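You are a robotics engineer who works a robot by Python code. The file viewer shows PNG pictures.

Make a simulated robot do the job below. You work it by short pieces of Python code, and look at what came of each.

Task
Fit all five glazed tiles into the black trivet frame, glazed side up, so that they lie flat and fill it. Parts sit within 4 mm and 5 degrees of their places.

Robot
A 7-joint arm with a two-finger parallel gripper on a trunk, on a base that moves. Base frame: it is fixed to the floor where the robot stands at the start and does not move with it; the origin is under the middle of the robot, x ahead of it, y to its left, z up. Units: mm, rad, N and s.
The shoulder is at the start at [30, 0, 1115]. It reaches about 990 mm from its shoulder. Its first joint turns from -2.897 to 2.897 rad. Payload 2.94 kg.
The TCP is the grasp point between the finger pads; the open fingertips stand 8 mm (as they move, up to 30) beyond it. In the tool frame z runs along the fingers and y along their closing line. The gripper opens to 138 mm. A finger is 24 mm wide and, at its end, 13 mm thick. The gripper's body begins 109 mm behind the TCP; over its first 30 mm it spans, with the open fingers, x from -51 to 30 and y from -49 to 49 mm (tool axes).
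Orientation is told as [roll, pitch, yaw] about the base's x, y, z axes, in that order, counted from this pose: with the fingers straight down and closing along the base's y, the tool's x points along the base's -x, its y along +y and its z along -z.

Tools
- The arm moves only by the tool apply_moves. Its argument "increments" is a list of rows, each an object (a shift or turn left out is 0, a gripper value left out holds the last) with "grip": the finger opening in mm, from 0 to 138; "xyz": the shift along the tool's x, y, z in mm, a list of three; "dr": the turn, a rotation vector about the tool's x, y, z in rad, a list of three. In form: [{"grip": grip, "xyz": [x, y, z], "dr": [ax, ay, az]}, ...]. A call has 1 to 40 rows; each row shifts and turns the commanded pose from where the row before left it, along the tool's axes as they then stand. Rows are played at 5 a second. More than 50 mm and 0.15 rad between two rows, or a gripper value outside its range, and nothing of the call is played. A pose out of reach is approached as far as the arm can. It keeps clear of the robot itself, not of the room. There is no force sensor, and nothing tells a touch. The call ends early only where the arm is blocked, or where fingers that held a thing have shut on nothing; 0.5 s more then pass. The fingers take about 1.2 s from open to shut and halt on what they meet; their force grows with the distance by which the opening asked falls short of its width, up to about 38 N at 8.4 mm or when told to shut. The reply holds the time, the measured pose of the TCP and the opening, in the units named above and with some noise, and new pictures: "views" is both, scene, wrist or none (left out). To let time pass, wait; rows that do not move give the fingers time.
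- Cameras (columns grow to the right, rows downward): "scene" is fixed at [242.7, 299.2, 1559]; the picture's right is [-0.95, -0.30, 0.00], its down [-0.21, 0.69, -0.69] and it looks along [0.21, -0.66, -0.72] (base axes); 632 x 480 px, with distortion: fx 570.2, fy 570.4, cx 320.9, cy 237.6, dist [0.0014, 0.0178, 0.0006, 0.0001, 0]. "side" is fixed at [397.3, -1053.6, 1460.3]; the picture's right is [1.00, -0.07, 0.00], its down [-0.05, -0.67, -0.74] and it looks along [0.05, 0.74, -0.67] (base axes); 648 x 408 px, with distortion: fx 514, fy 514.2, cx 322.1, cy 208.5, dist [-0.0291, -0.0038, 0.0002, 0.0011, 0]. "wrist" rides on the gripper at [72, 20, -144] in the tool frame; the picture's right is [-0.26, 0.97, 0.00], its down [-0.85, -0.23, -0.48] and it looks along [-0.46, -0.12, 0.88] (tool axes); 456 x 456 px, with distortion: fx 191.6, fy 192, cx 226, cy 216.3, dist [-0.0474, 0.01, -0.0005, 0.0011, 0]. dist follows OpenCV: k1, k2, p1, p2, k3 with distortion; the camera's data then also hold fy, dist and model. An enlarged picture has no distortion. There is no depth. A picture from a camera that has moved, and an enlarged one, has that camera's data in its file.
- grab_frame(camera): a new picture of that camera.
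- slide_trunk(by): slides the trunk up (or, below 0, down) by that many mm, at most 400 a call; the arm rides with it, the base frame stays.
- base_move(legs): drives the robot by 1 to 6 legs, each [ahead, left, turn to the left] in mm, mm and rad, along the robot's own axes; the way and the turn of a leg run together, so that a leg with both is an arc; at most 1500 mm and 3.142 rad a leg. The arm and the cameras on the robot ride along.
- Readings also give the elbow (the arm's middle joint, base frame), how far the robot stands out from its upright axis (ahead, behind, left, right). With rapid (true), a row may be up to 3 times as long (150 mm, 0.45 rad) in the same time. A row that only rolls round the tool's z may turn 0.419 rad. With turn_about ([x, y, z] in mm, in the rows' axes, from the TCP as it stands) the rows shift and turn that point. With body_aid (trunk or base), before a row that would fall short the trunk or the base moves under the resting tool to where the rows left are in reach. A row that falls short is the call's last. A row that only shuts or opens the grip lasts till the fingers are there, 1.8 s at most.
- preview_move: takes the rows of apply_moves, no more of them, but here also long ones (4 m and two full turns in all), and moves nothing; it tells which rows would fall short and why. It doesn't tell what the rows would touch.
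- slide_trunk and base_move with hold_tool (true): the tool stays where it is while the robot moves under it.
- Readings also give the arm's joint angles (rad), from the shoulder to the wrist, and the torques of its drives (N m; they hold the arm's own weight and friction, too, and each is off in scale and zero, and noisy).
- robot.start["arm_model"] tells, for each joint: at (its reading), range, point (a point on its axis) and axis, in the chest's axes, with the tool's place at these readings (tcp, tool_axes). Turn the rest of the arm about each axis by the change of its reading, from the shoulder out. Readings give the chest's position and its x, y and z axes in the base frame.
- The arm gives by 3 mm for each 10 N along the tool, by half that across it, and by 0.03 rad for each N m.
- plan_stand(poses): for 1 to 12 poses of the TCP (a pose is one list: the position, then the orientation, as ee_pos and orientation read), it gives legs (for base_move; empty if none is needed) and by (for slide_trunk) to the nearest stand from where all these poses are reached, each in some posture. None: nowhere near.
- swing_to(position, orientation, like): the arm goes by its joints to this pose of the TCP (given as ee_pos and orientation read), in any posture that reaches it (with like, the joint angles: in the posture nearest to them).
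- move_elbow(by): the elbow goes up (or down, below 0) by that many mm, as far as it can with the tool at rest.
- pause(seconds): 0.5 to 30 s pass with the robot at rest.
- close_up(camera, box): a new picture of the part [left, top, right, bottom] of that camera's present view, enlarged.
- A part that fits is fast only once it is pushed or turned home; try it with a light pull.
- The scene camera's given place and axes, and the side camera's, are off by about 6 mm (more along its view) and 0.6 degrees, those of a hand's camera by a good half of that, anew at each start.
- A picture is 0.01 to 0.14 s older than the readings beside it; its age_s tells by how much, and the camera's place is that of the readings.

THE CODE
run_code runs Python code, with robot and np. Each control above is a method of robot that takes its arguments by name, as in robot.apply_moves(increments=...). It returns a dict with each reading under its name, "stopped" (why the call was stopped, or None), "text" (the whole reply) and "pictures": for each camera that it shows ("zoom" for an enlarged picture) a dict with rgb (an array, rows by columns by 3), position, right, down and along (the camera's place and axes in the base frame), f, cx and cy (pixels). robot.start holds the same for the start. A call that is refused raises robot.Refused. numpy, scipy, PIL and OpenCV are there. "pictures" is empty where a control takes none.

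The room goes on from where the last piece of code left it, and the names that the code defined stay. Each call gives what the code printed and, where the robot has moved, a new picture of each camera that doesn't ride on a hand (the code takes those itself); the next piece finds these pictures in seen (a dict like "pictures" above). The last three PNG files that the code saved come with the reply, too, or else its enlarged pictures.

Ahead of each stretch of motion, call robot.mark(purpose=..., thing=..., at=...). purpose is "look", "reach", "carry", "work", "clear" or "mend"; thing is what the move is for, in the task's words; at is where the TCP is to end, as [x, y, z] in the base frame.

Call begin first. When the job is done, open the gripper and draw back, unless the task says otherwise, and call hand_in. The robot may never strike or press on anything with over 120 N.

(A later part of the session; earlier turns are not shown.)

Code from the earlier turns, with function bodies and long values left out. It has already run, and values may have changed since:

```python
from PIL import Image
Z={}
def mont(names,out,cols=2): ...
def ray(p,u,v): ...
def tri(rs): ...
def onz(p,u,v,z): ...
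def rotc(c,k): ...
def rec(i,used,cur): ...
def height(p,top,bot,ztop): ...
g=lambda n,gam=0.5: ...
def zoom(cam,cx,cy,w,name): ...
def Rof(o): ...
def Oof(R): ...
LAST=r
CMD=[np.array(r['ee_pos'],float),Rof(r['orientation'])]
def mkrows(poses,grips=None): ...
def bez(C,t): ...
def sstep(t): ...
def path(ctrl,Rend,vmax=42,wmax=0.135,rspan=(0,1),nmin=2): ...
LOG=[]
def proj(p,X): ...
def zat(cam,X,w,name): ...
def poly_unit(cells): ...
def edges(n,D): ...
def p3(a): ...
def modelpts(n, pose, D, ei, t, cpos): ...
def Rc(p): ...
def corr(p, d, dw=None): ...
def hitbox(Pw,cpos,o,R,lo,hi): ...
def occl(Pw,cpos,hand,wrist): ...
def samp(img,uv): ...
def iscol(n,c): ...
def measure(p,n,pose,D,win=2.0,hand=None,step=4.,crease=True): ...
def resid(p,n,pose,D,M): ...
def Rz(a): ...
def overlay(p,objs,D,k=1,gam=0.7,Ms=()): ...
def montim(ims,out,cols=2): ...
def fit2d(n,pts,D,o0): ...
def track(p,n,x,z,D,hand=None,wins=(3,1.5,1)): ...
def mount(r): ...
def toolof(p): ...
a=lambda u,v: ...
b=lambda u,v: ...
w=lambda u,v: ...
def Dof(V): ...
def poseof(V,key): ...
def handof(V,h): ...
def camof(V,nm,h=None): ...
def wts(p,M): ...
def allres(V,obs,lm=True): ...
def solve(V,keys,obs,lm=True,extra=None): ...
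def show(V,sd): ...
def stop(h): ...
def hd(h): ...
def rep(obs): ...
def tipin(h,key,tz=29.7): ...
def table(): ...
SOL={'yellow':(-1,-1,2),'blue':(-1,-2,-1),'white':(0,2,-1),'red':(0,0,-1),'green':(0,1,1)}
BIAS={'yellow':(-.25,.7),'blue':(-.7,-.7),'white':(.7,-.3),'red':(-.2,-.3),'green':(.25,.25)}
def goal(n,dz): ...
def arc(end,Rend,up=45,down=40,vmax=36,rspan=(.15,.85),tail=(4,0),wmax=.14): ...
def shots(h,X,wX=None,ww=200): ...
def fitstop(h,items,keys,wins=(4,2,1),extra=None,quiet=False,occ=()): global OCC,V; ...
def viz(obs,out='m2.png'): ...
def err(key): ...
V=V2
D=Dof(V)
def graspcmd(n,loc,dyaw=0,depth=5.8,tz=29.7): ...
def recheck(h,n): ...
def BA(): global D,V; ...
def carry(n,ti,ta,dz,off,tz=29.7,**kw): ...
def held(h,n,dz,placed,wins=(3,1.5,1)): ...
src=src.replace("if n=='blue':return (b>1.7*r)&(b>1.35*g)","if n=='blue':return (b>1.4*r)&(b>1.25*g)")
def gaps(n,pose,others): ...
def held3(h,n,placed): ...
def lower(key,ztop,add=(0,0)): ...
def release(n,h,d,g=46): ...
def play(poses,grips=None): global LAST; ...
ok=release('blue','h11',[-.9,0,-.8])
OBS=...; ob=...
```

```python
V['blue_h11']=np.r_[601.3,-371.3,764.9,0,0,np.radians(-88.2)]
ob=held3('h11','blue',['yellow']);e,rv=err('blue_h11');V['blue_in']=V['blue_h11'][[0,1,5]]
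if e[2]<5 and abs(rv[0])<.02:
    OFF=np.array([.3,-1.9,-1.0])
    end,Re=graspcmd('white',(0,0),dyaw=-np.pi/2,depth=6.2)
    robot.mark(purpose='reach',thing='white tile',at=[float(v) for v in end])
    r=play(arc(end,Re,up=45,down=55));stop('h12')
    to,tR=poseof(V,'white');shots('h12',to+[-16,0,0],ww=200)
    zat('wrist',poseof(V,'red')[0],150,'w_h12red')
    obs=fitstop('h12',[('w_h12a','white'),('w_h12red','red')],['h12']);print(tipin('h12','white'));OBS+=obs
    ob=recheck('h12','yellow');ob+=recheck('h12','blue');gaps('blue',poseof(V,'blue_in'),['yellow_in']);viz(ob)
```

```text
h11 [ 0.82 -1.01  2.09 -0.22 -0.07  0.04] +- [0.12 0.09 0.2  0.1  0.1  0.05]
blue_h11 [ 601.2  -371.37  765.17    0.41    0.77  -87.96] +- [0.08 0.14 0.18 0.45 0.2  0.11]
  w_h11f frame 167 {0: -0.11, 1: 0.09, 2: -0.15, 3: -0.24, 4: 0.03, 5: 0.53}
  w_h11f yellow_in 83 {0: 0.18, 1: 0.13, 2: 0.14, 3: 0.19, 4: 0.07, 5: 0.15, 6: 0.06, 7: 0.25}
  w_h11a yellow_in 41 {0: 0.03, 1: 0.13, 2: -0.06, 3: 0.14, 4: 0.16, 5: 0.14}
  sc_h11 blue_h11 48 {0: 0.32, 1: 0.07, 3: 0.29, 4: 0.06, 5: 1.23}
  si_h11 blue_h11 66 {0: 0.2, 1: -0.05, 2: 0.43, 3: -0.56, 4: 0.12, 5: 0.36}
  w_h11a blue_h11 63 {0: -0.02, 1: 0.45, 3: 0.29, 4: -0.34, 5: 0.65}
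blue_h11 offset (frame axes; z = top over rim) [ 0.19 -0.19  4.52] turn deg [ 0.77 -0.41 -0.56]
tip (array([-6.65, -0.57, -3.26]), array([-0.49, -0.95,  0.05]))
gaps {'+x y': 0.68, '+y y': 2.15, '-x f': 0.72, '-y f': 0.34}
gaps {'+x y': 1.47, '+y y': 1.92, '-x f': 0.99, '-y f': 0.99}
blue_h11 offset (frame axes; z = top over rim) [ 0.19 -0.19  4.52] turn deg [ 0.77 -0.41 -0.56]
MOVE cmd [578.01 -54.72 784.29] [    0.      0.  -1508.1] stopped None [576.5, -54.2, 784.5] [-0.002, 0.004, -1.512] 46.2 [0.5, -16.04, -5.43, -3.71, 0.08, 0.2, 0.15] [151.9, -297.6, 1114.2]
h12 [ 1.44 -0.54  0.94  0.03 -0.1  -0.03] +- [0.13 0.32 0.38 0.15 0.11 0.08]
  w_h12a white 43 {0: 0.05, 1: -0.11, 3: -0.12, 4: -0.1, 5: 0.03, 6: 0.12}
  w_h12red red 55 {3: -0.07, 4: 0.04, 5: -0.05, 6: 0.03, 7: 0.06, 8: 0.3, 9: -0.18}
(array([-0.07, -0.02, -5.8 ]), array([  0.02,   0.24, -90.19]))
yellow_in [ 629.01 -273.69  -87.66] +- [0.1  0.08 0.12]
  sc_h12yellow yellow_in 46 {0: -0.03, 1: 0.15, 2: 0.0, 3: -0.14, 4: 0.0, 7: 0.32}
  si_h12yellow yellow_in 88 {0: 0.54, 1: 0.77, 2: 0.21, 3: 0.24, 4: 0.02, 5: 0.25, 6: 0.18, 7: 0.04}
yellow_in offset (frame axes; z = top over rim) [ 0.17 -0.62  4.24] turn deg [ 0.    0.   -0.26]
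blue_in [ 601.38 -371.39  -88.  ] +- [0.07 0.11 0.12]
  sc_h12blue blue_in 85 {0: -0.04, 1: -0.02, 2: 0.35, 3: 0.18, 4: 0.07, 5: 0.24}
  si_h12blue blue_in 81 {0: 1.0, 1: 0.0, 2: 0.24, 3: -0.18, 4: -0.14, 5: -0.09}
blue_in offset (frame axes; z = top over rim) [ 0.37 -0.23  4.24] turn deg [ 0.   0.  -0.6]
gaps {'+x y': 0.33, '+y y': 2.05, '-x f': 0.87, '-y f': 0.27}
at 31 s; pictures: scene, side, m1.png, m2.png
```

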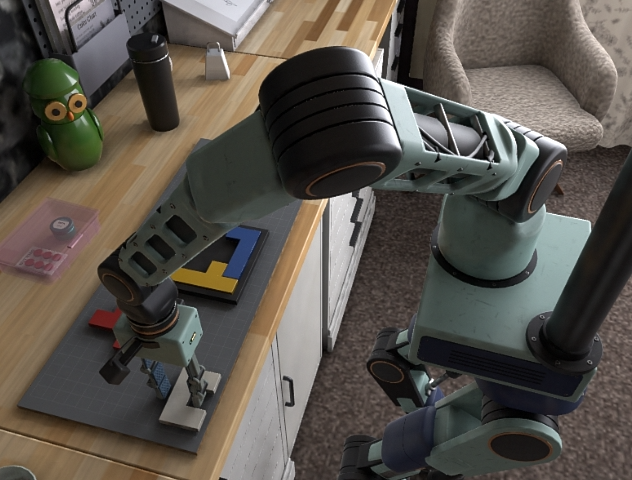

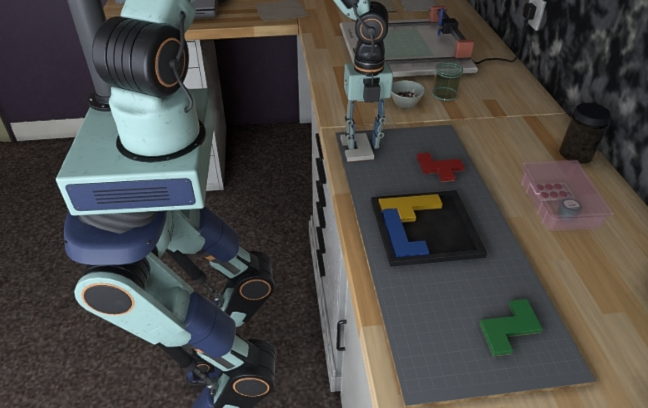

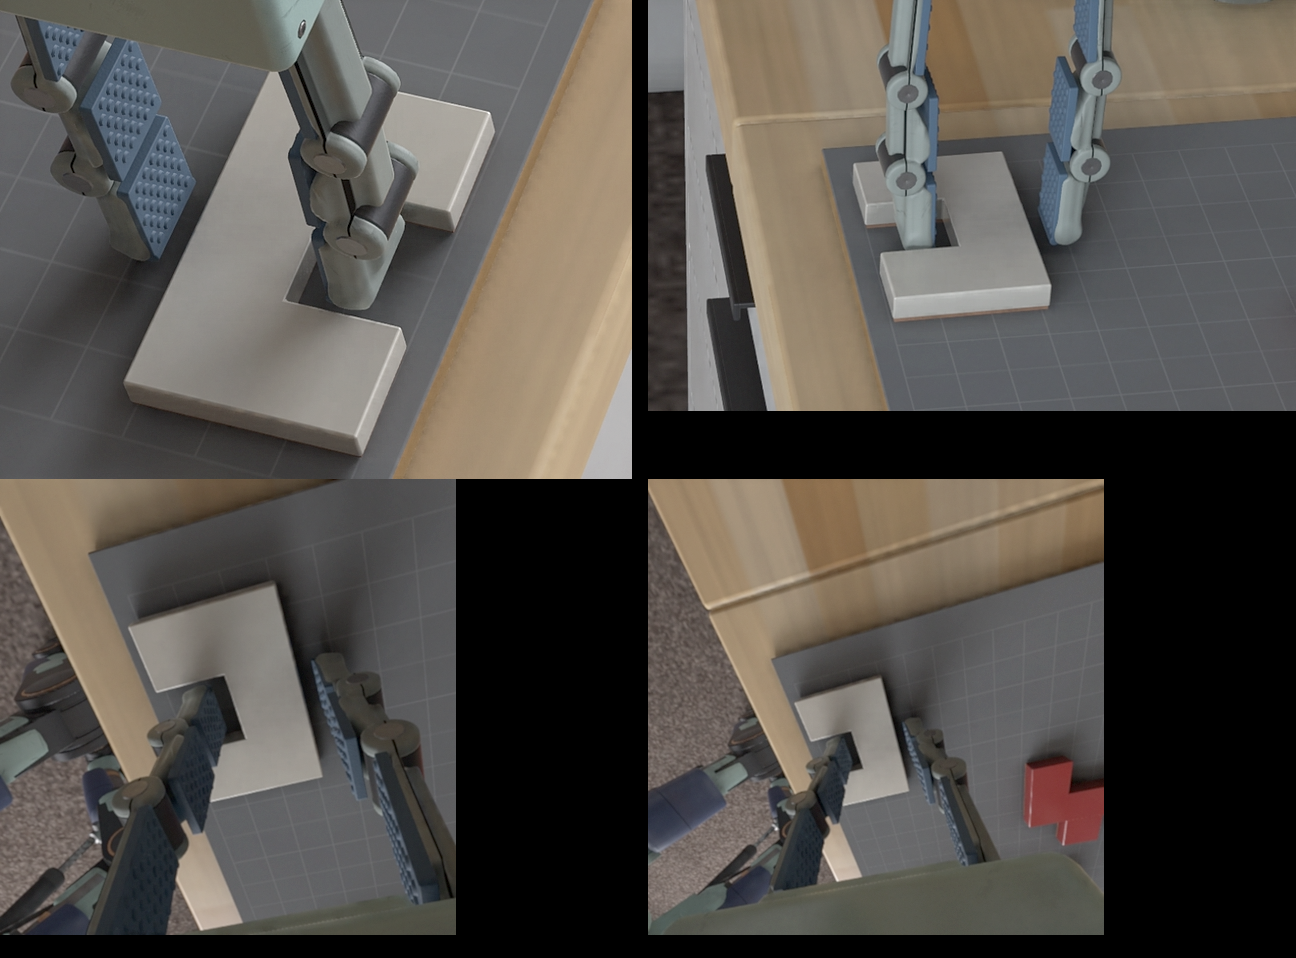

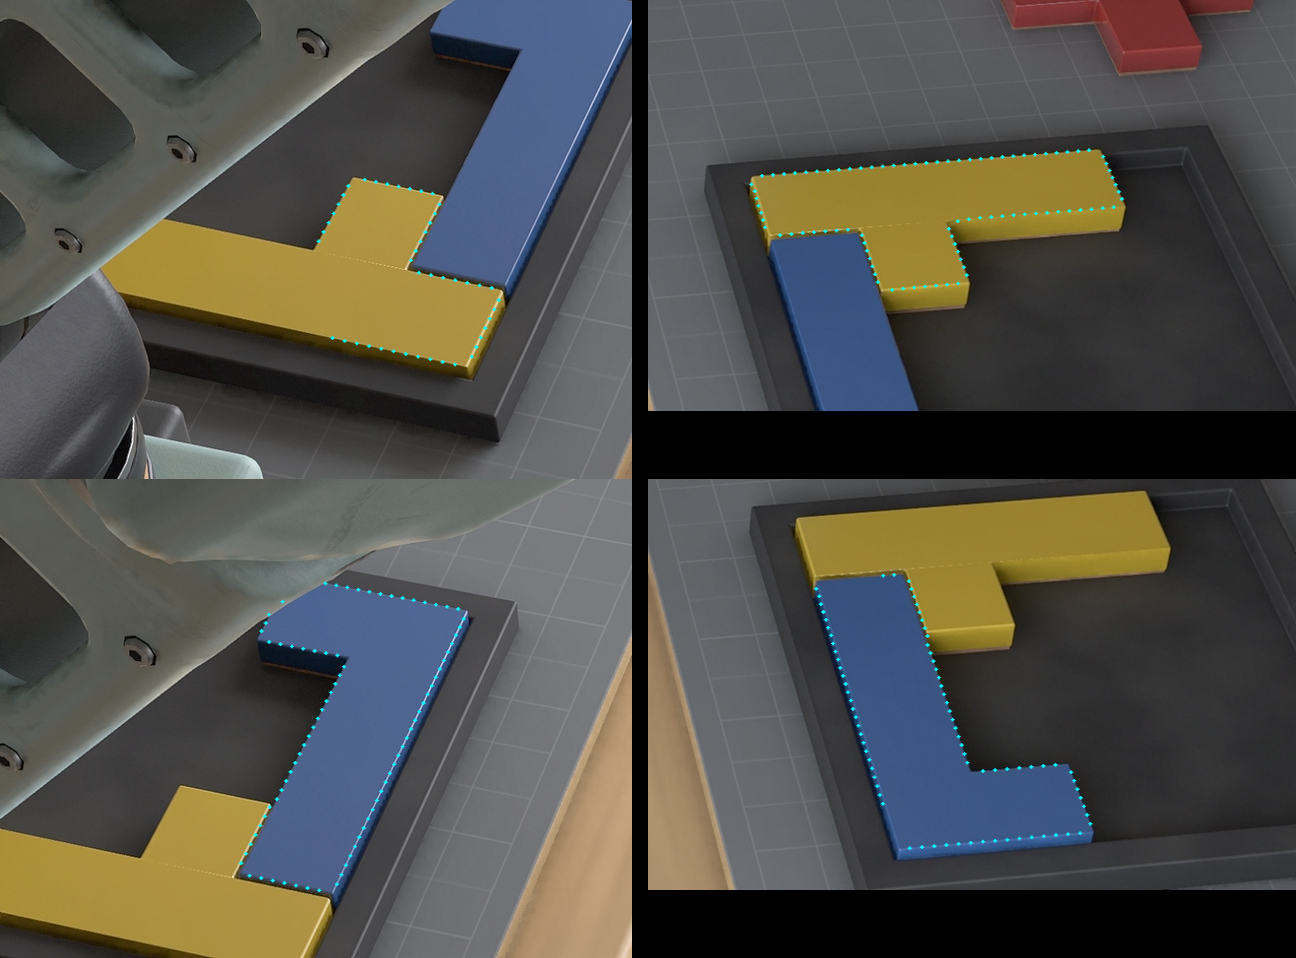

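```python
ti,ta=tipin('h12','white')
r=play([(CMD[0],CMD[1])],[24]);stop('h13')
assert 27<r['finger_gap']<33
ti=np.array([0,ti[1],ti[2]+.6]);ta=np.array([0,0,-90.])
r=carry('white',ti,ta,19,np.array([1.,-.5,-.3]));stop('h14')
ob=held('h14','white',19,[]);ob=held3('h14','white',['yellow','blue']);viz(ob)
```

```text
MOVE cmd [578.01 -54.72 784.29] [    0.      0.  -1508.1] stopped None [576.5, -54.2, 784.5] [0.0, 0.004, -1.512] 30.8 [1.14, -15.61, -5.65, -3.88, 0.0, 0.37, 0.22] [151.9, -297.6, 1114.2]
MOVE cmd [ 728.37 -364.48  804.46] [    0.      0.  -1525.5] stopped None [727.3, -364.9, 802.9] [0.002, -0.003, -1.528] 30.8 [0.54, -18.75, -6.99, -4.36, 0.09, 0.22, 0.23] [152.0, -297.5, 1114.2]
white_h14 [ 728.73 -365.97  779.61   -0.49    0.17    2.58] +- [0.14 0.16 0.19 0.2  0.28 0.2 ]
  sc_h14 white_h14 46 {0: 0.0, 1: -0.0, 2: -0.17, 3: 0.05, 4: -0.23, 6: -0.23, 7: 0.04}
  si_h14 white_h14 48 {0: -0.27, 1: -0.11, 2: 0.0, 3: -0.12, 4: -0.51, 6: -0.19, 7: -0.38}
white_h14 offset (frame axes; z = top over rim) [-0.69 -0.98 18.96] turn deg [-0.49  0.17 -0.02]
h14 [ 2.22 -0.96 -0.2   0.04  0.09  0.06] +- [0.16 0.15 0.27 0.1  0.11 0.06]
white_h14 [ 728.66 -365.98  779.72   -0.51    0.11    2.57] +- [0.12 0.13 0.18 0.16 0.28 0.16]
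  w_h14f frame 134 {0: 0.36, 1: 0.06, 2: -0.13, 3: -0.18, 5: 0.75}
  w_h14f yellow_in 81 {0: -0.11, 1: -0.12, 2: -0.18, 3: 0.4, 4: 0.47, 5: 0.04, 7: 0.34}
  w_h14f blue_in 68 {0: 0.29, 1: 0.55, 3: 0.53, 4: 0.36}
  w_h14a yellow_in 29 {3: 0.3, 4: 0.42, 5: 0.01}
  w_h14a blue_in 42 {0: 0.1, 1: 0.39, 3: 0.32, 4: 0.19}
  sc_h14 white_h14 45 {0: -0.09, 1: -0.01, 2: -0.11, 3: 0.01, 4: -0.28, 6: -0.16, 7: 0.02}
  si_h14 white_h14 45 {0: -0.18, 1: -0.11, 2: -0.03, 3: -0.15, 4: -0.47, 6: -0.3, 7: -0.43}
  w_h14a white_h14 24 {0: 0.16, 1: -0.05, 3: 0.02, 4: 0.15}
white_h14 offset (frame axes; z = top over rim) [-0.76 -0.99 19.06] turn deg [-0.51  0.11 -0.03]
tip (array([ 0.69,  0.08, -5.36]), array([  0.16,   0.39, -90.03]))
gaps {'+x f': 1.72, '-y f': 0.39}
gaps {'+x f': 0.99, '-y f': 1.39}
at 36 s; pictures: scene, side, m1.png, m2.png
```

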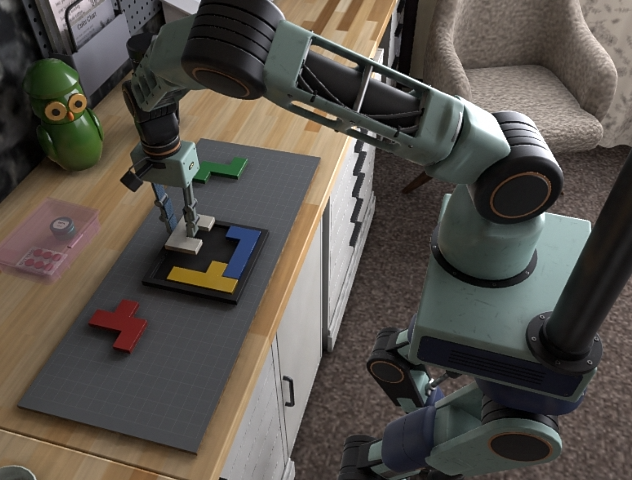

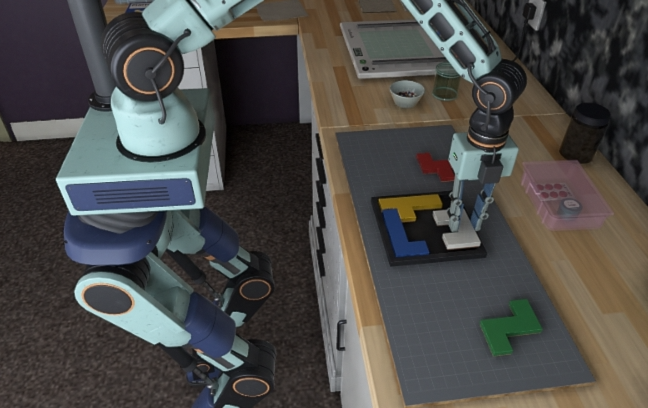

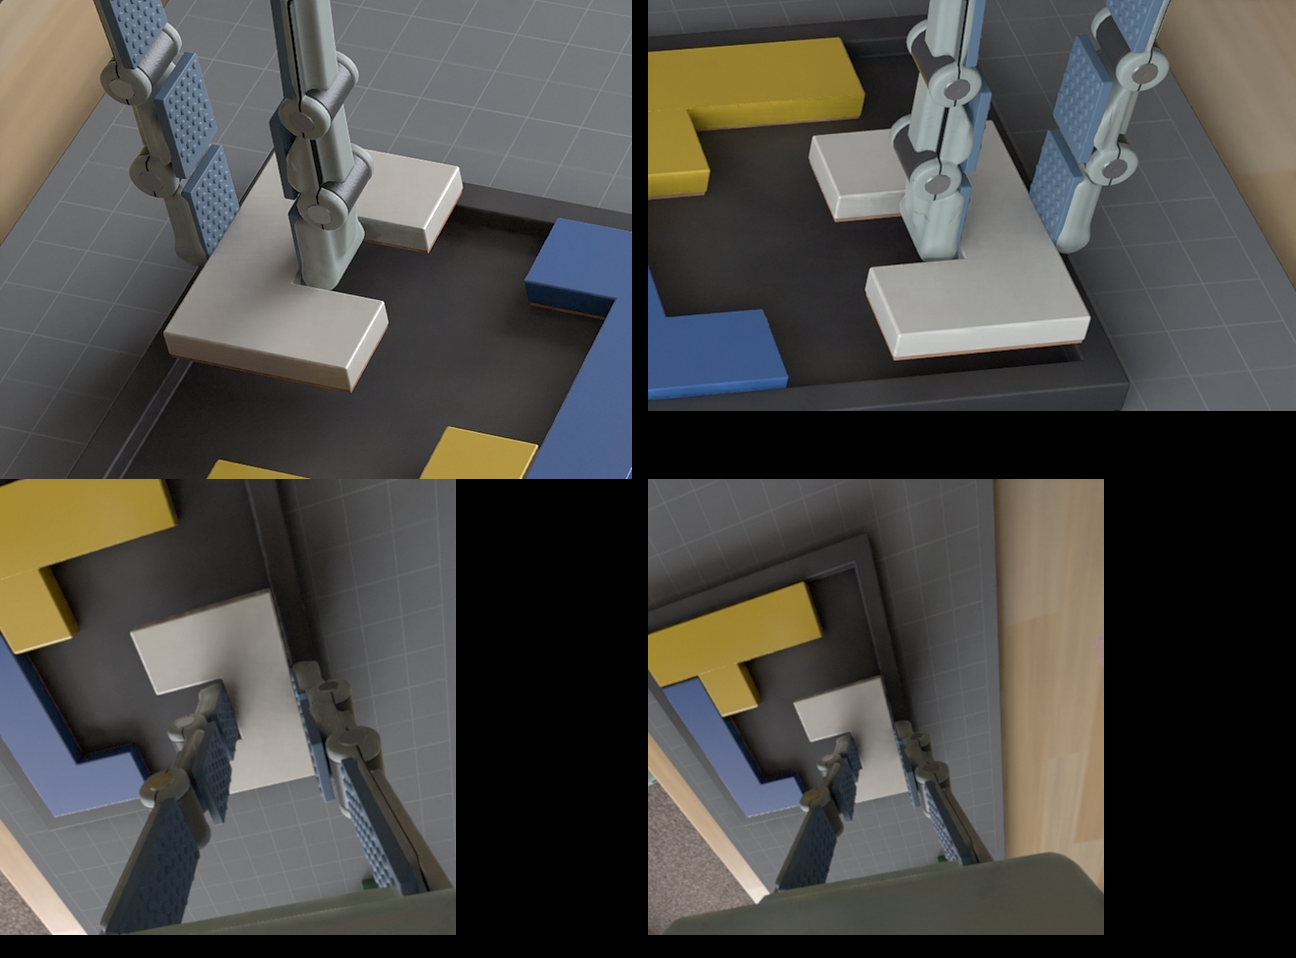

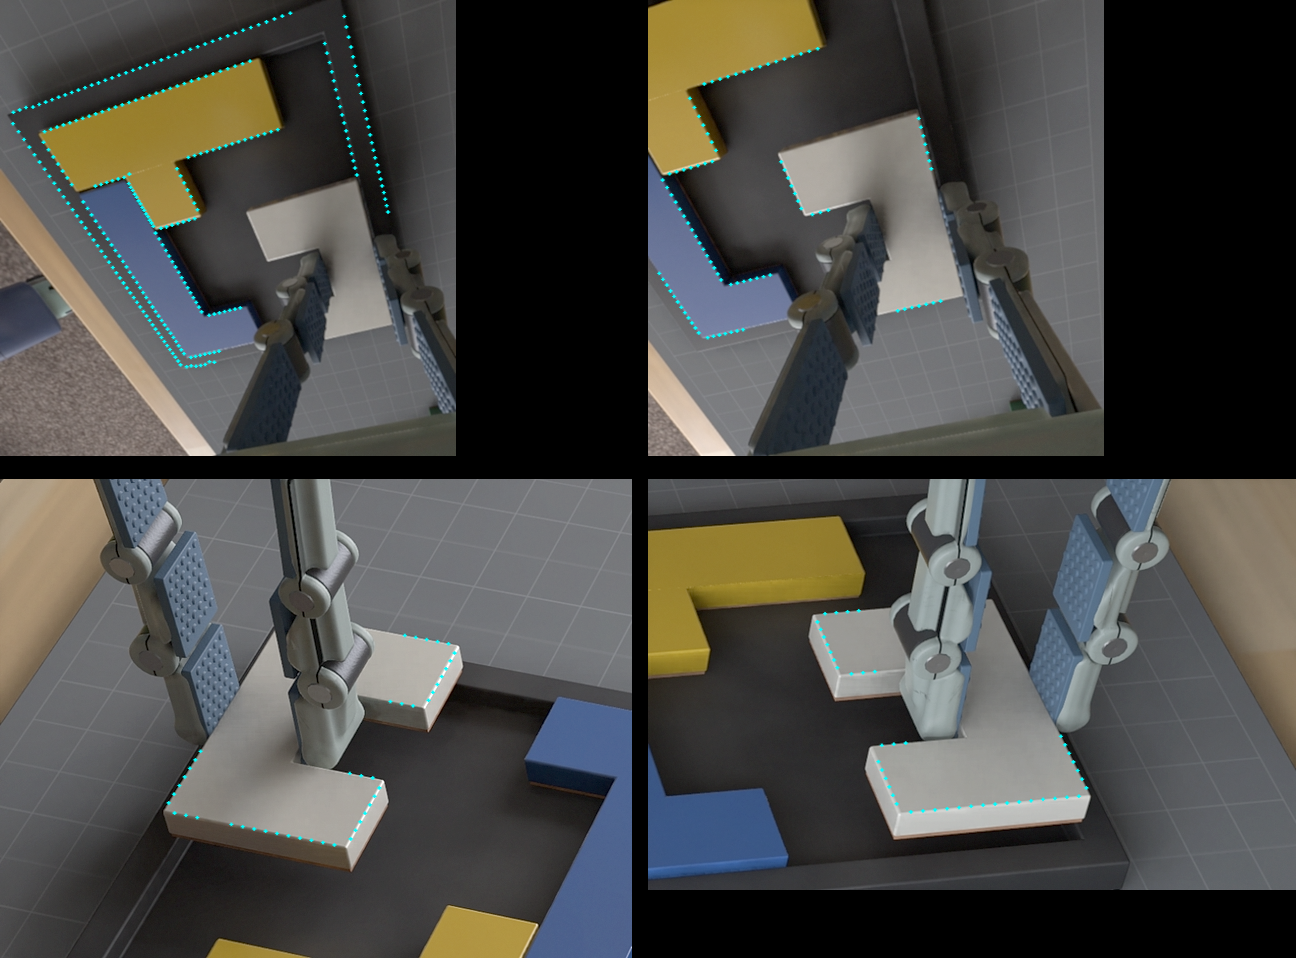

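```python
BIAS['white']=(.7,-.55)
r=play(lower('white_h14',6.4,add=(-.1,0)));stop('h15')
ob=held('h15','white',6.4,[],wins=(2,1,.8));ob=held3('h15','white',['yellow','blue'])
```

```text
white_h14 offset (frame axes; z = top over rim) [-0.76 -0.74 19.06] turn deg [-0.51  0.11 -0.03]
MOVE cmd [ 729.   -363.72  791.79] [    0.     0. -1525.] stopped None [728.1, -363.7, 791.2] [0.002, -0.001, -1.526] 30.8 [0.04, -18.57, -6.52, -4.06, -0.05, 0.07, 0.23] [151.9, -297.6, 1114.2]
white_h15 [ 728.97 -365.13  767.58   -0.44   -0.26    2.47] +- [0.14 0.16 0.19 0.2  0.28 0.2 ]
  sc_h15 white_h15 47 {0: 0.0, 1: -0.03, 2: -0.08, 3: -0.11, 4: -0.18, 6: -0.29, 7: -0.16}
  si_h15 white_h15 49 {0: -0.22, 1: 0.01, 2: 0.09, 3: -0.24, 4: -0.42, 6: -0.21, 7: 0.31}
white_h15 offset (frame axes; z = top over rim) [-0.41  0.1   6.93] turn deg [-0.44 -0.26 -0.12]
h15 [ 2.7  -1.46  1.36  0.09 -0.03 -0.03] +- [0.14 0.15 0.25 0.1  0.11 0.06]
white_h15 [ 728.94 -365.15  767.64   -0.48   -0.27    2.43] +- [0.12 0.13 0.18 0.16 0.28 0.16]
  w_h15f frame 124 {0: -0.79, 1: 0.15, 2: -0.11, 3: -0.14, 5: 0.55}
  w_h15f yellow_in 81 {0: -0.17, 1: -0.09, 2: -0.23, 3: 0.39, 4: 0.49, 5: 0.05, 7: 0.35}
  w_h15f blue_in 68 {0: 0.28, 1: 0.65, 3: 0.44, 4: 0.32}
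  w_h15a yellow_in 28 {3: 0.33, 4: 0.48, 5: 0.08}
  w_h15a blue_in 35 {0: -0.07, 1: 0.54, 3: 0.22, 4: 0.28}
  sc_h15 white_h15 46 {0: -0.07, 1: -0.05, 2: -0.06, 3: -0.11, 4: -0.2, 6: -0.24, 7: -0.19}
  si_h15 white_h15 46 {0: -0.13, 1: 0.01, 2: 0.07, 3: -0.18, 4: -0.34, 6: -0.26, 7: 0.31}
  w_h15a white_h15 17 {0: 0.11, 3: -0.05, 4: 0.23}
white_h15 offset (frame axes; z = top over rim) [-0.44  0.08  6.99] turn deg [-0.48 -0.27 -0.16]
tip (array([ 0.89,  0.17, -5.42]), array([ -0.19,   0.42, -89.87]))
gaps {'+x f': 1.29, '-y f': 1.17}
gaps {'+x f': 0.99, '-y f': 1.14}
at 38 s; pictures: scene, side, m1.png
```

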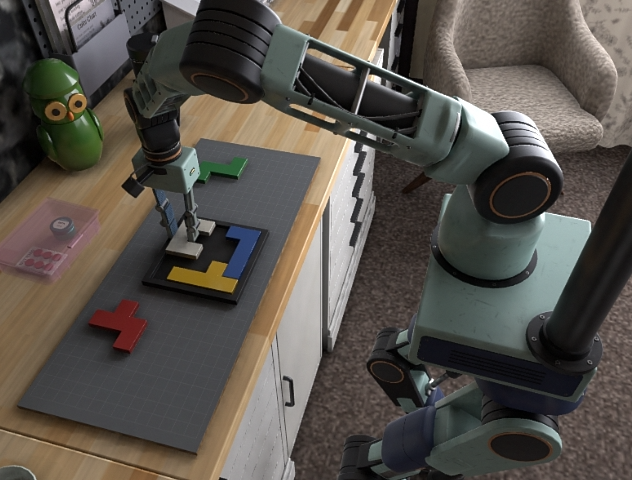

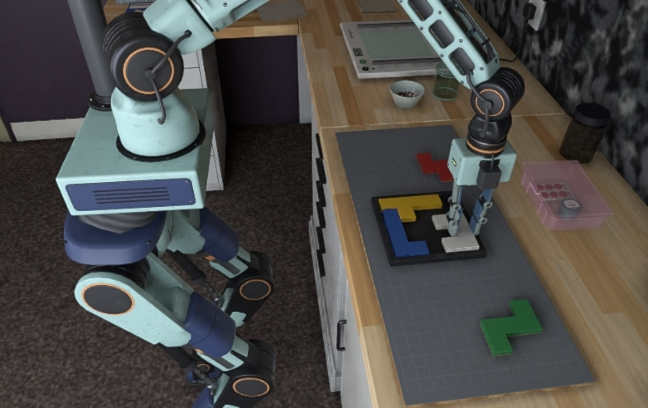

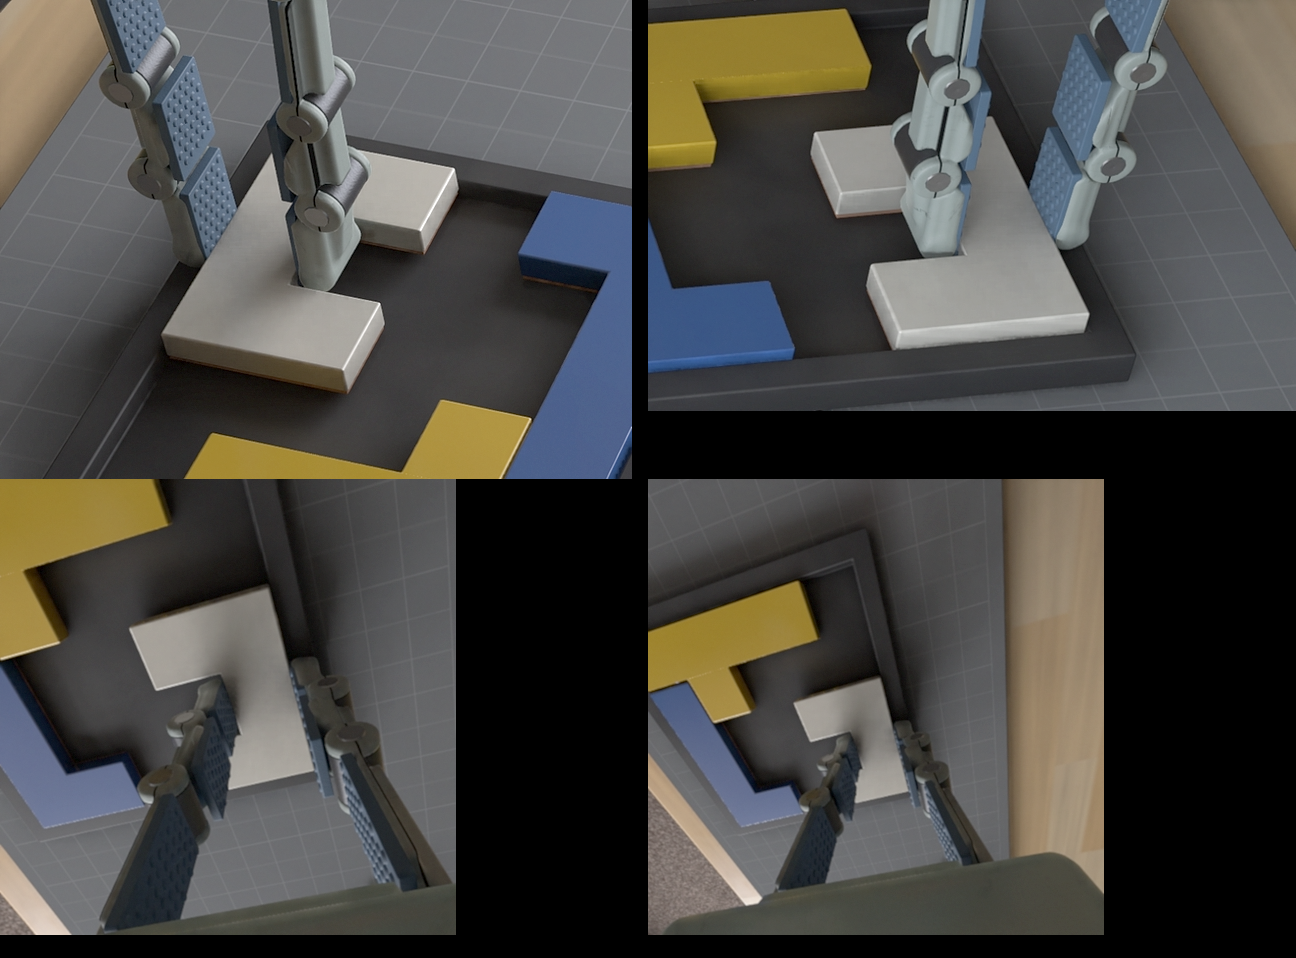

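```python
ok=release('white','h16',[.7,-.2,-.8])
if ok:
    OFF=np.array([.4,-1.3,-.8])
    end,Re=graspcmd('red',(0.7,-15.9),depth=6.2,tz=28.7)
    robot.mark(purpose='reach',thing='red tile',at=[float(v) for v in end])
    ps=arc(end,Re,up=45,down=55,rspan=(.06,.92));n=len(ps)
    r=play(ps,[None]*5+[54,62,70,78]+[None]*(n-9));stop('h17')
    to,tR=poseof(V,'red');shots('h17',to,ww=200)
    zat('wrist',poseof(V,'frame')[0],200,'w_h17f')
    ob=recheck('h17','white');gaps('white',poseof(V,'white_in'),['yellow_in'])
    obs=fitstop('h17',[('w_h17a','red'),('w_h17f','yellow_in'),('w_h17f','blue_in')],['h17']);print(tipin('h17','red',28.7))
    zat('wrist',handof(V,'h17')[0],150,'w_h17t');Image.fromarray(overlay(Z['w_h17t'],{},D,k=2)).save('m3.png')
```

```text
MOVE cmd [ 729.7  -363.89  790.99] [    0.     0. -1525.] stopped None [728.1, -363.6, 791.1] [0.002, -0.003, -1.528] 30.8 [0.8, -17.42, -5.52, -5.45, 0.3, -0.11, 0.26] [151.6, -297.6, 1114.2]
MOVE cmd [ 729.7  -363.89  790.99] [    0.     0. -1525.] stopped None [730.8, -363.2, 791.1] [0.003, -0.001, -1.528] 46.6 [0.65, -17.59, -5.49, -4.01, 0.1, 0.2, 0.14] [151.7, -297.5, 1114.2]
white_h16 [ 728.86 -364.9   764.8    -0.13   -0.13    2.53] +- [0.13 0.18 0.18 0.24 0.26 0.2 ]
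  sc_h16 white_h16 54 {0: -0.0, 1: 0.04, 2: -0.03, 3: -0.21, 4: -0.22, 6: -0.23, 7: -0.15}
  si_h16 white_h16 64 {0: -0.18, 1: -0.06, 2: 0.12, 3: -0.16, 4: -0.5, 5: 0.21, 6: -0.15, 7: 0.34}
white_h16 offset (frame axes; z = top over rim) [-0.5   0.33  4.15] turn deg [-0.13 -0.13 -0.07]
white_h16 offset (frame axes; z = top over rim) [-0.5   0.33  4.15] turn deg [-0.13 -0.13 -0.07]
MOVE cmd [ 745.65 -162.14  783.09] [ 0.   0.  44.5] stopped None [746.0, -162.2, 781.6] [0.005, 0.001, 0.045] 77.5 [0.76, -19.25, -4.1, -5.96, -0.02, 0.41, 0.19] [152.0, -297.5, 1114.6]
white_in [ 728.81 -364.82    2.62] +- [0.06 0.09 0.12]
  sc_h17white white_in 89 {0: -0.07, 1: 0.08, 2: 0.1, 3: -0.1, 4: -0.4, 5: -0.21, 6: -0.16, 7: -0.04}
  si_h17white white_in 89 {0: -0.08, 1: -0.06, 2: -0.19, 3: 0.18, 4: -0.24, 5: -0.03, 6: -0.33, 7: 0.44}
white_in offset (frame axes; z = top over rim) [-0.56  0.41  4.24] turn deg [0.   0.   0.02]
gaps {'+x f': 1.53, '-y f': 1.53}
h17 [-0.51 -1.34  0.8  -0.01  0.06 -0.01] +- [0.2  0.11 0.24 0.13 0.14 0.07]
  w_h17a red 65 {0: 0.12, 1: -0.19, 2: 0.05, 3: 0.03, 4: 0.18, 5: -0.21, 6: 0.06, 7: -0.13, 8: 0.14}
  w_h17f yellow_in 60 {1: 0.23, 2: 0.01, 3: -0.23, 5: 0.26, 6: -0.05, 7: 0.49}
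  w_h17f blue_in 7 {4: 0.8, 5: 0.04}
(array([  0.43, -16.33,  -6.19]), array([0.24, 0.14, 0.01]))
at 44 s; pictures: scene, side, m1.png, m3.png
```

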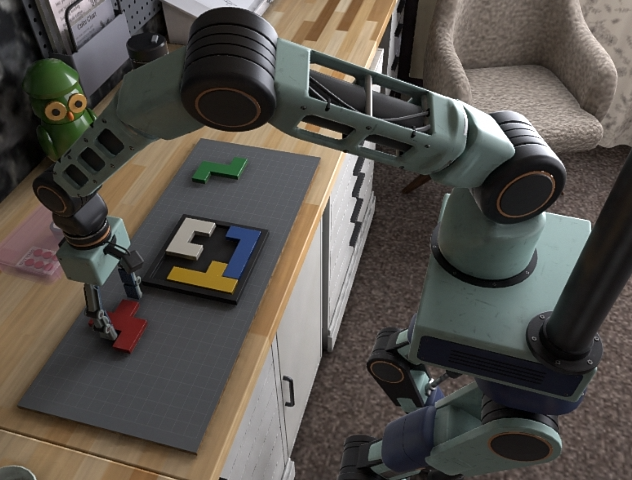

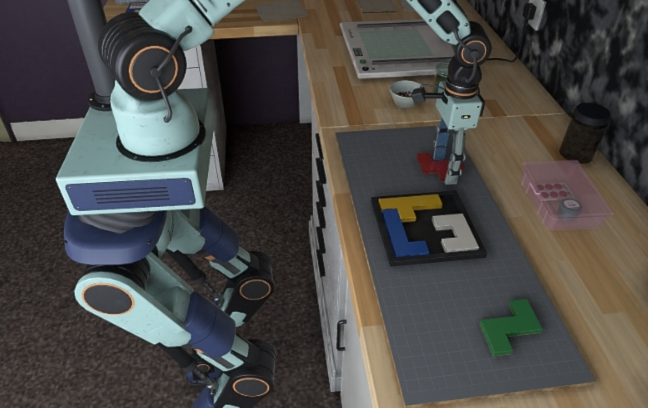

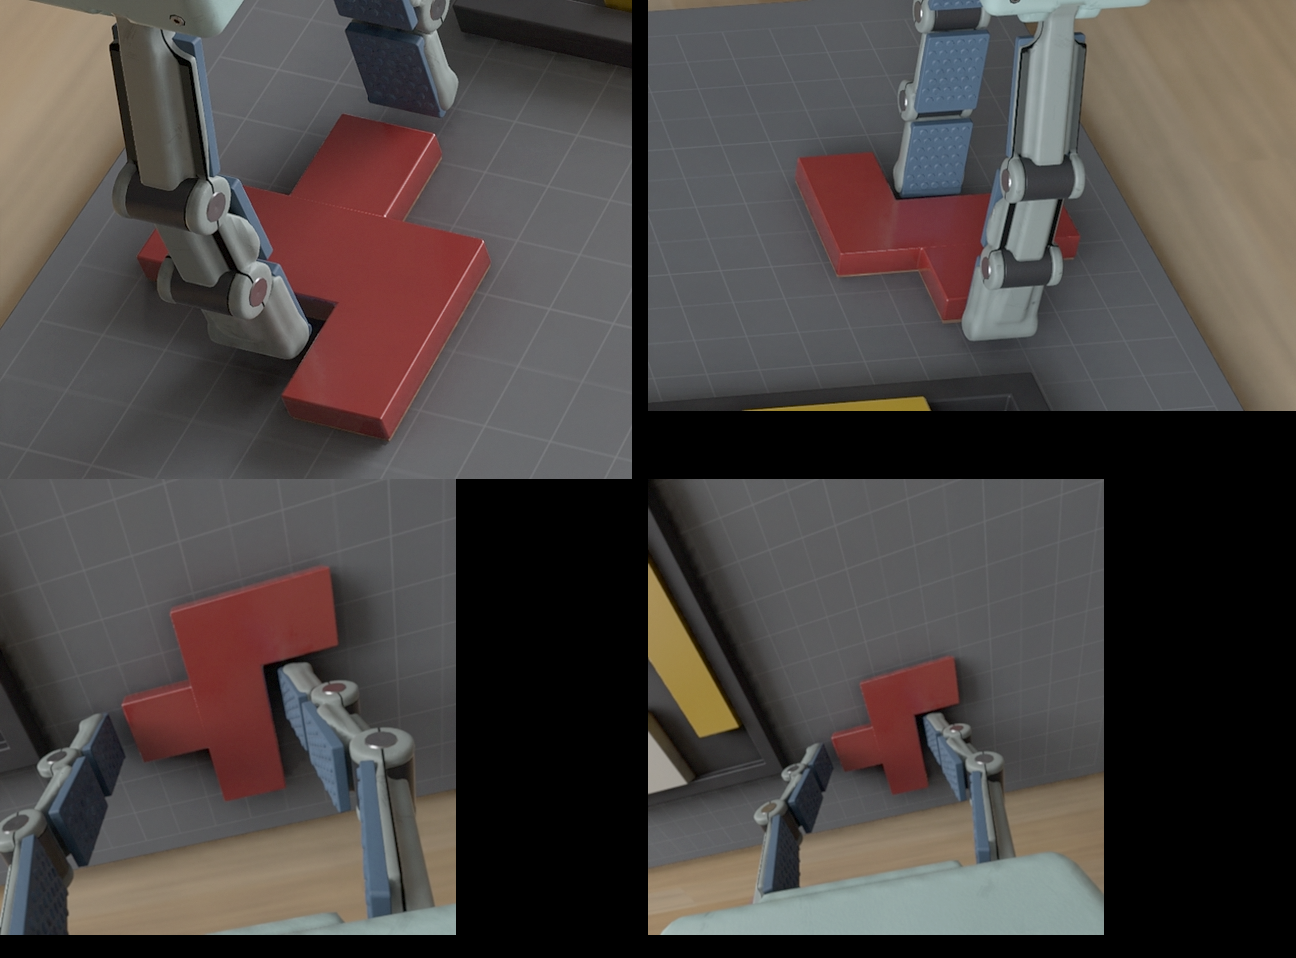

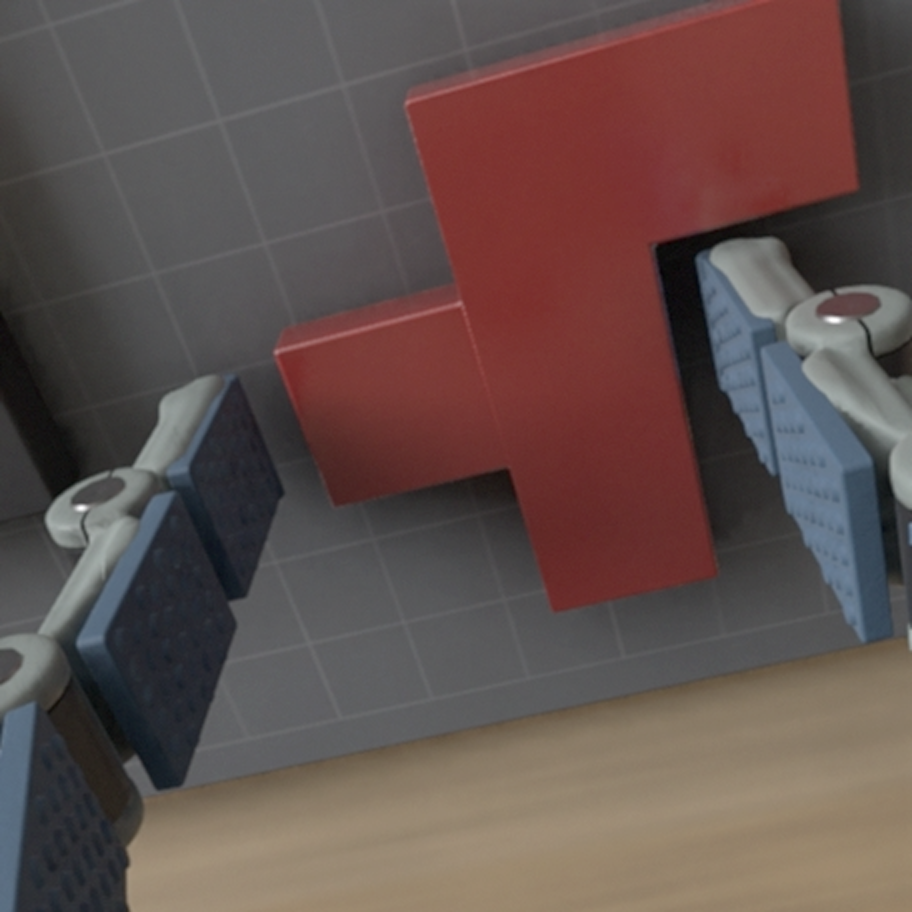

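```python
def pinz(nm,h,uvs,k=2):
    o,R=handof(V,h);p=camof(V,nm,h)
    for u,v in uvs:
        c,d=ray(p,(u+.5)/k-.5,(v+.5)/k-.5);c=R.T@(c-o);d=R.T@d;X=c+d*(V['dis'][0]-c[0])/d[0];print('pin',X,'tip z',X[2]-V['dis'][2]+29.7)
pinz('w_h17t','h17',[(98,490),(848,306)])
obI=recheck('h17','yellow')+recheck('h17','blue')+recheck('h17','white')
zat('scene',poseof(V,'frame')[0],150,'sc_h17f');zat('side',poseof(V,'frame')[0],140,'si_h17f')
V['frame_b']=V['frame'].copy();fitstop('h17',[('sc_h17f','frame_b'),('si_h17f','frame_b')],['frame_b'],wins=(1.5,.8),occ=['yellow_in','blue_in','white_in']);print(V['frame'][:2],np.degrees(V['frame'][2]))
import io,contextlib
from scipy.optimize import minimize
def setin(n,b):
    fo,fR=poseof(V,'frame');k,x,y=SOL[n];c=V['dim'][0];o=fo+fR@[x*c+b[0],y*c+b[1],0]
    V[n+'_in']=np.array([o[0],o[1],V['frame'][2]+k*np.pi/2+np.radians(b[2])])
def cost(x,pr=False):
    setin('red',x[:3]);setin('green',x[3:])
    with contextlib.redirect_stdout(io.StringIO()):
        a=gaps('red',poseof(V,'red_in'),['yellow_in','blue_in','white_in']);b=gaps('green',poseof(V,'green_in'),['yellow_in','red_in','white_in'])
    if pr: print(a,b)
    return np.exp(-4*np.array(list(a.values())+list(b.values()))).sum()
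s=minimize(cost,np.array([-.1,-.3,0,.2,-.1,0]),method='Powell',options={'xtol':.02,'maxfev':400});print(s.x);cost(s.x,True)
viz(obI)
```

```text
pin [ 13.31 -52.5   -8.9 ] tip z 27.889958808830194
pin [13.31 52.33 -9.51] tip z 27.28428405889492
yellow_in [ 629.09 -273.69  -87.72] +- [0.08 0.07 0.1 ]
  sc_h17yellow yellow_in 88 {0: 0.04, 1: 0.17, 2: 0.05, 3: -0.15, 4: -0.01, 5: 0.14, 6: 0.1, 7: 0.32}
  si_h17yellow yellow_in 87 {0: 0.58, 1: 0.78, 2: 0.24, 3: 0.21, 4: 0.01, 5: 0.26, 6: 0.14, 7: 0.07}
yellow_in offset (frame axes; z = top over rim) [ 0.25 -0.63  4.24] turn deg [ 0.    0.   -0.31]
blue_in [ 601.45 -371.42  -87.87] +- [0.06 0.11 0.11]
  sc_h17blue blue_in 90 {0: 0.11, 1: -0.1, 2: 0.28, 3: 0.18, 4: -0.06, 5: 0.37}
  si_h17blue blue_in 80 {0: 0.91, 1: 0.11, 2: 0.22, 3: -0.34, 4: -0.04}
blue_in offset (frame axes; z = top over rim) [ 0.44 -0.26  4.24] turn deg [ 0.    0.   -0.47]
white_in [ 728.81 -364.82    2.61] +- [0.06 0.09 0.12]
  sc_h17white white_in 89 {0: -0.07, 1: 0.08, 2: 0.1, 3: -0.11, 4: -0.39, 5: -0.21, 6: -0.16, 7: -0.04}
  si_h17white white_in 89 {0: -0.08, 1: -0.06, 2: -0.19, 3: 0.19, 4: -0.24, 5: -0.02, 6: -0.33, 7: 0.44}
white_in offset (frame axes; z = top over rim) [-0.56  0.41  4.24] turn deg [0.   0.   0.02]
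frame_b [ 664.08 -335.73    2.56] +- [0.06 0.06 0.05]
  sc_h17f frame_b 240 {0: 0.01, 1: -0.21, 2: -0.13, 3: 0.24, 4: -0.25, 5: 0.73, 6: 0.16, 7: 0.88}
  si_h17f frame_b 256 {0: 0.24, 1: -0.24, 2: 0.19, 3: 0.04, 4: 0.13, 5: 0.83, 6: 0.31, 7: 1.37}
[ 663.72 -335.82] 2.595754183380988
[ 0.05 -0.24  0.01  0.18 -0.18 -0.  ]
{'-y f': 1.45, '+y y': 1.22, '-y b': 1.84, '-x b': 0.9, '+x w': 1.08, '-y w': 0.91, '+y w': 1.07} {'+x f': 1.51, '+y f': 1.87, '-x y': 1.09, '+y y': 0.82, '-y r': 1.04, '-x r': 1.12, '+x w': 0.94, '-y w': 0.94}
at 44 s; pictures: m2.png
```

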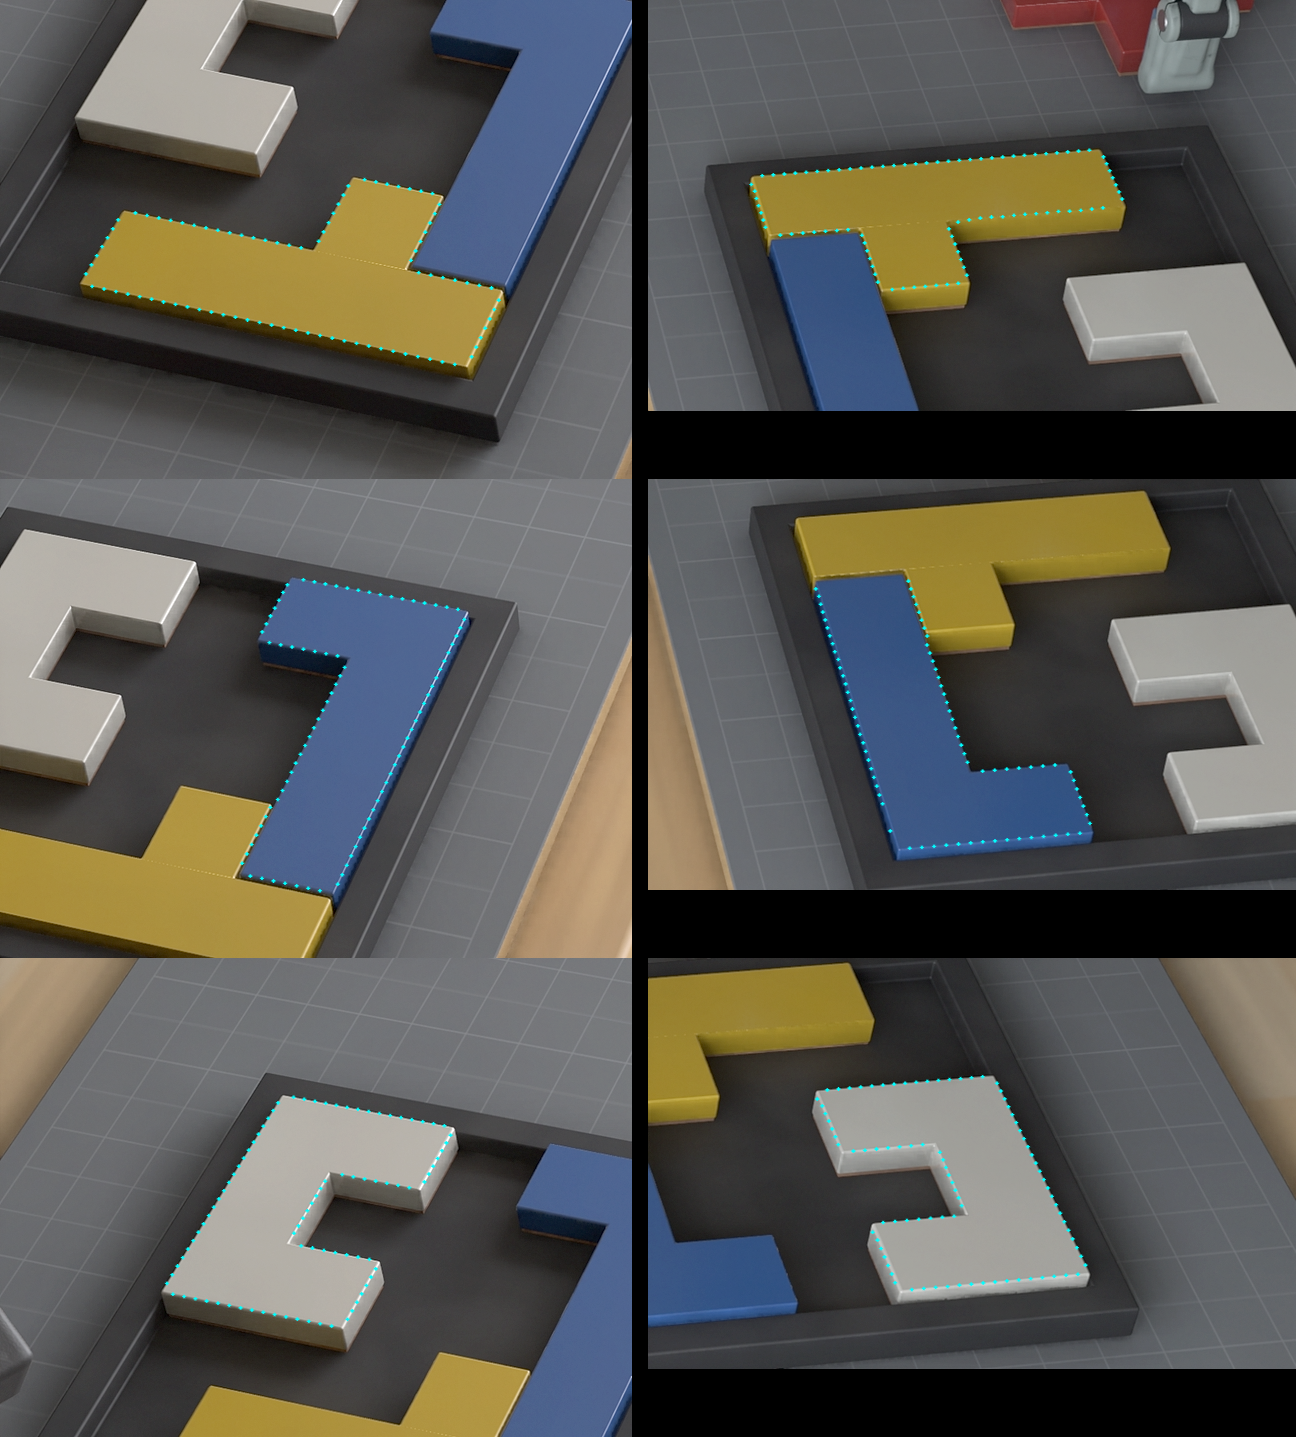

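```python
BIAS['red']=(0.05,-.25)
ti,ta=tipin('h17','red',29)
r=play([(CMD[0],CMD[1])],[56]);stop('h18')
assert 59<r['finger_gap']<65
ti=np.array([ti[0],-15.9,ti[2]+.6]);ta=np.array([0,0,0.])
r=carry('red',ti,ta,21,np.array([.3,-1.2,-.3]),tz=29);stop('h19')
ob=held('h19','red',21,[]);ob=held3('h19','red',['yellow','blue','white']);viz(ob)
```

```text
MOVE cmd [ 745.65 -162.14  783.09] [ 0.   0.  44.5] stopped None [746.0, -161.8, 781.9] [0.005, 0.001, 0.045] 62.8 [0.88, -18.52, -4.0, -5.67, -0.06, 0.29, 0.21] [151.8, -297.6, 1114.6]
MOVE cmd [ 666.07 -382.48  805.07] [ 0.   0.  45.3] stopped None [667.8, -381.9, 803.5] [-0.003, 0.001, 0.046] 62.8 [1.16, -17.58, -3.92, -4.6, 0.06, 0.33, 0.12] [152.6, -298.2, 1115.2]
red_h19 [ 666.54 -366.65  781.19   -0.5     0.05    2.72] +- [0.13 0.18 0.21 0.31 0.29 0.25]
  sc_h19 red_h19 43 {0: 0.04, 1: 0.04, 5: -0.02, 6: -0.24, 7: -0.1, 8: 0.23, 9: -0.05}
  si_h19 red_h19 36 {0: 0.27, 1: -0.22, 7: -0.09, 8: 0.05, 9: -0.05}
red_h19 offset (frame axes; z = top over rim) [ 1.37  1.1  20.53] turn deg [-0.5   0.05  0.12]
h19 [ 0.5  -1.    1.25 -0.12  0.28  0.16] +- [0.1  0.14 0.15 0.11 0.1  0.04]
red_h19 [ 666.5  -366.68  781.17   -0.56    0.17    2.6 ] +- [0.12 0.13 0.18 0.29 0.23 0.17]
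  w_h19f frame 142 {0: -0.43, 1: -0.36, 2: -0.31, 3: -0.26, 4: 0.12, 6: 0.85}
  w_h19f yellow_in 69 {0: 0.23, 1: 0.52, 4: 0.13, 5: 0.32, 6: 0.01, 7: 0.3}
  w_h19f blue_in 76 {0: 0.36, 1: 0.06, 2: 0.34, 4: -0.1}
  w_h19f white_in 29 {0: 0.43, 1: 0.08}
  w_h19a yellow_in 28 {1: 0.43, 4: 0.17, 5: 0.3, 6: 0.02}
  w_h19a blue_in 71 {0: 0.13, 1: 0.01, 2: 0.42, 4: -0.07, 5: 0.05}
  w_h19a white_in 29 {0: 0.28, 1: 0.1}
  sc_h19 red_h19 44 {0: 0.03, 1: -0.05, 5: 0.08, 6: -0.25, 7: -0.12, 8: 0.18, 9: -0.03}
  si_h19 red_h19 38 {0: 0.36, 1: -0.29, 7: -0.13, 8: -0.03, 9: -0.03}
  w_h19a red_h19 45 {0: 0.05, 1: -0.38, 3: -0.13, 4: 0.41, 5: -0.12, 7: -0.0, 8: 0.15}
red_h19 offset (frame axes; z = top over rim) [ 1.33  1.08 20.51] turn deg [-0.56  0.17  0.  ]
tip (array([  0.46, -15.31,  -6.96]), array([0.36, 0.06, 0.04]))
gaps {'+x w': -0.25, '+y w': 0.0, '+y y': 0.15, '-x b': 2.22, '-y b': 2.93, '-y f': 2.52, '-y w': 1.97}
gaps {'+x w': 1.08, '+y w': 1.09, '+y y': 1.23, '-x b': 0.91, '-y b': 1.84, '-y f': 1.44, '-y w': 0.88}
at 48 s; pictures: scene, side, m1.png, m2.png
```

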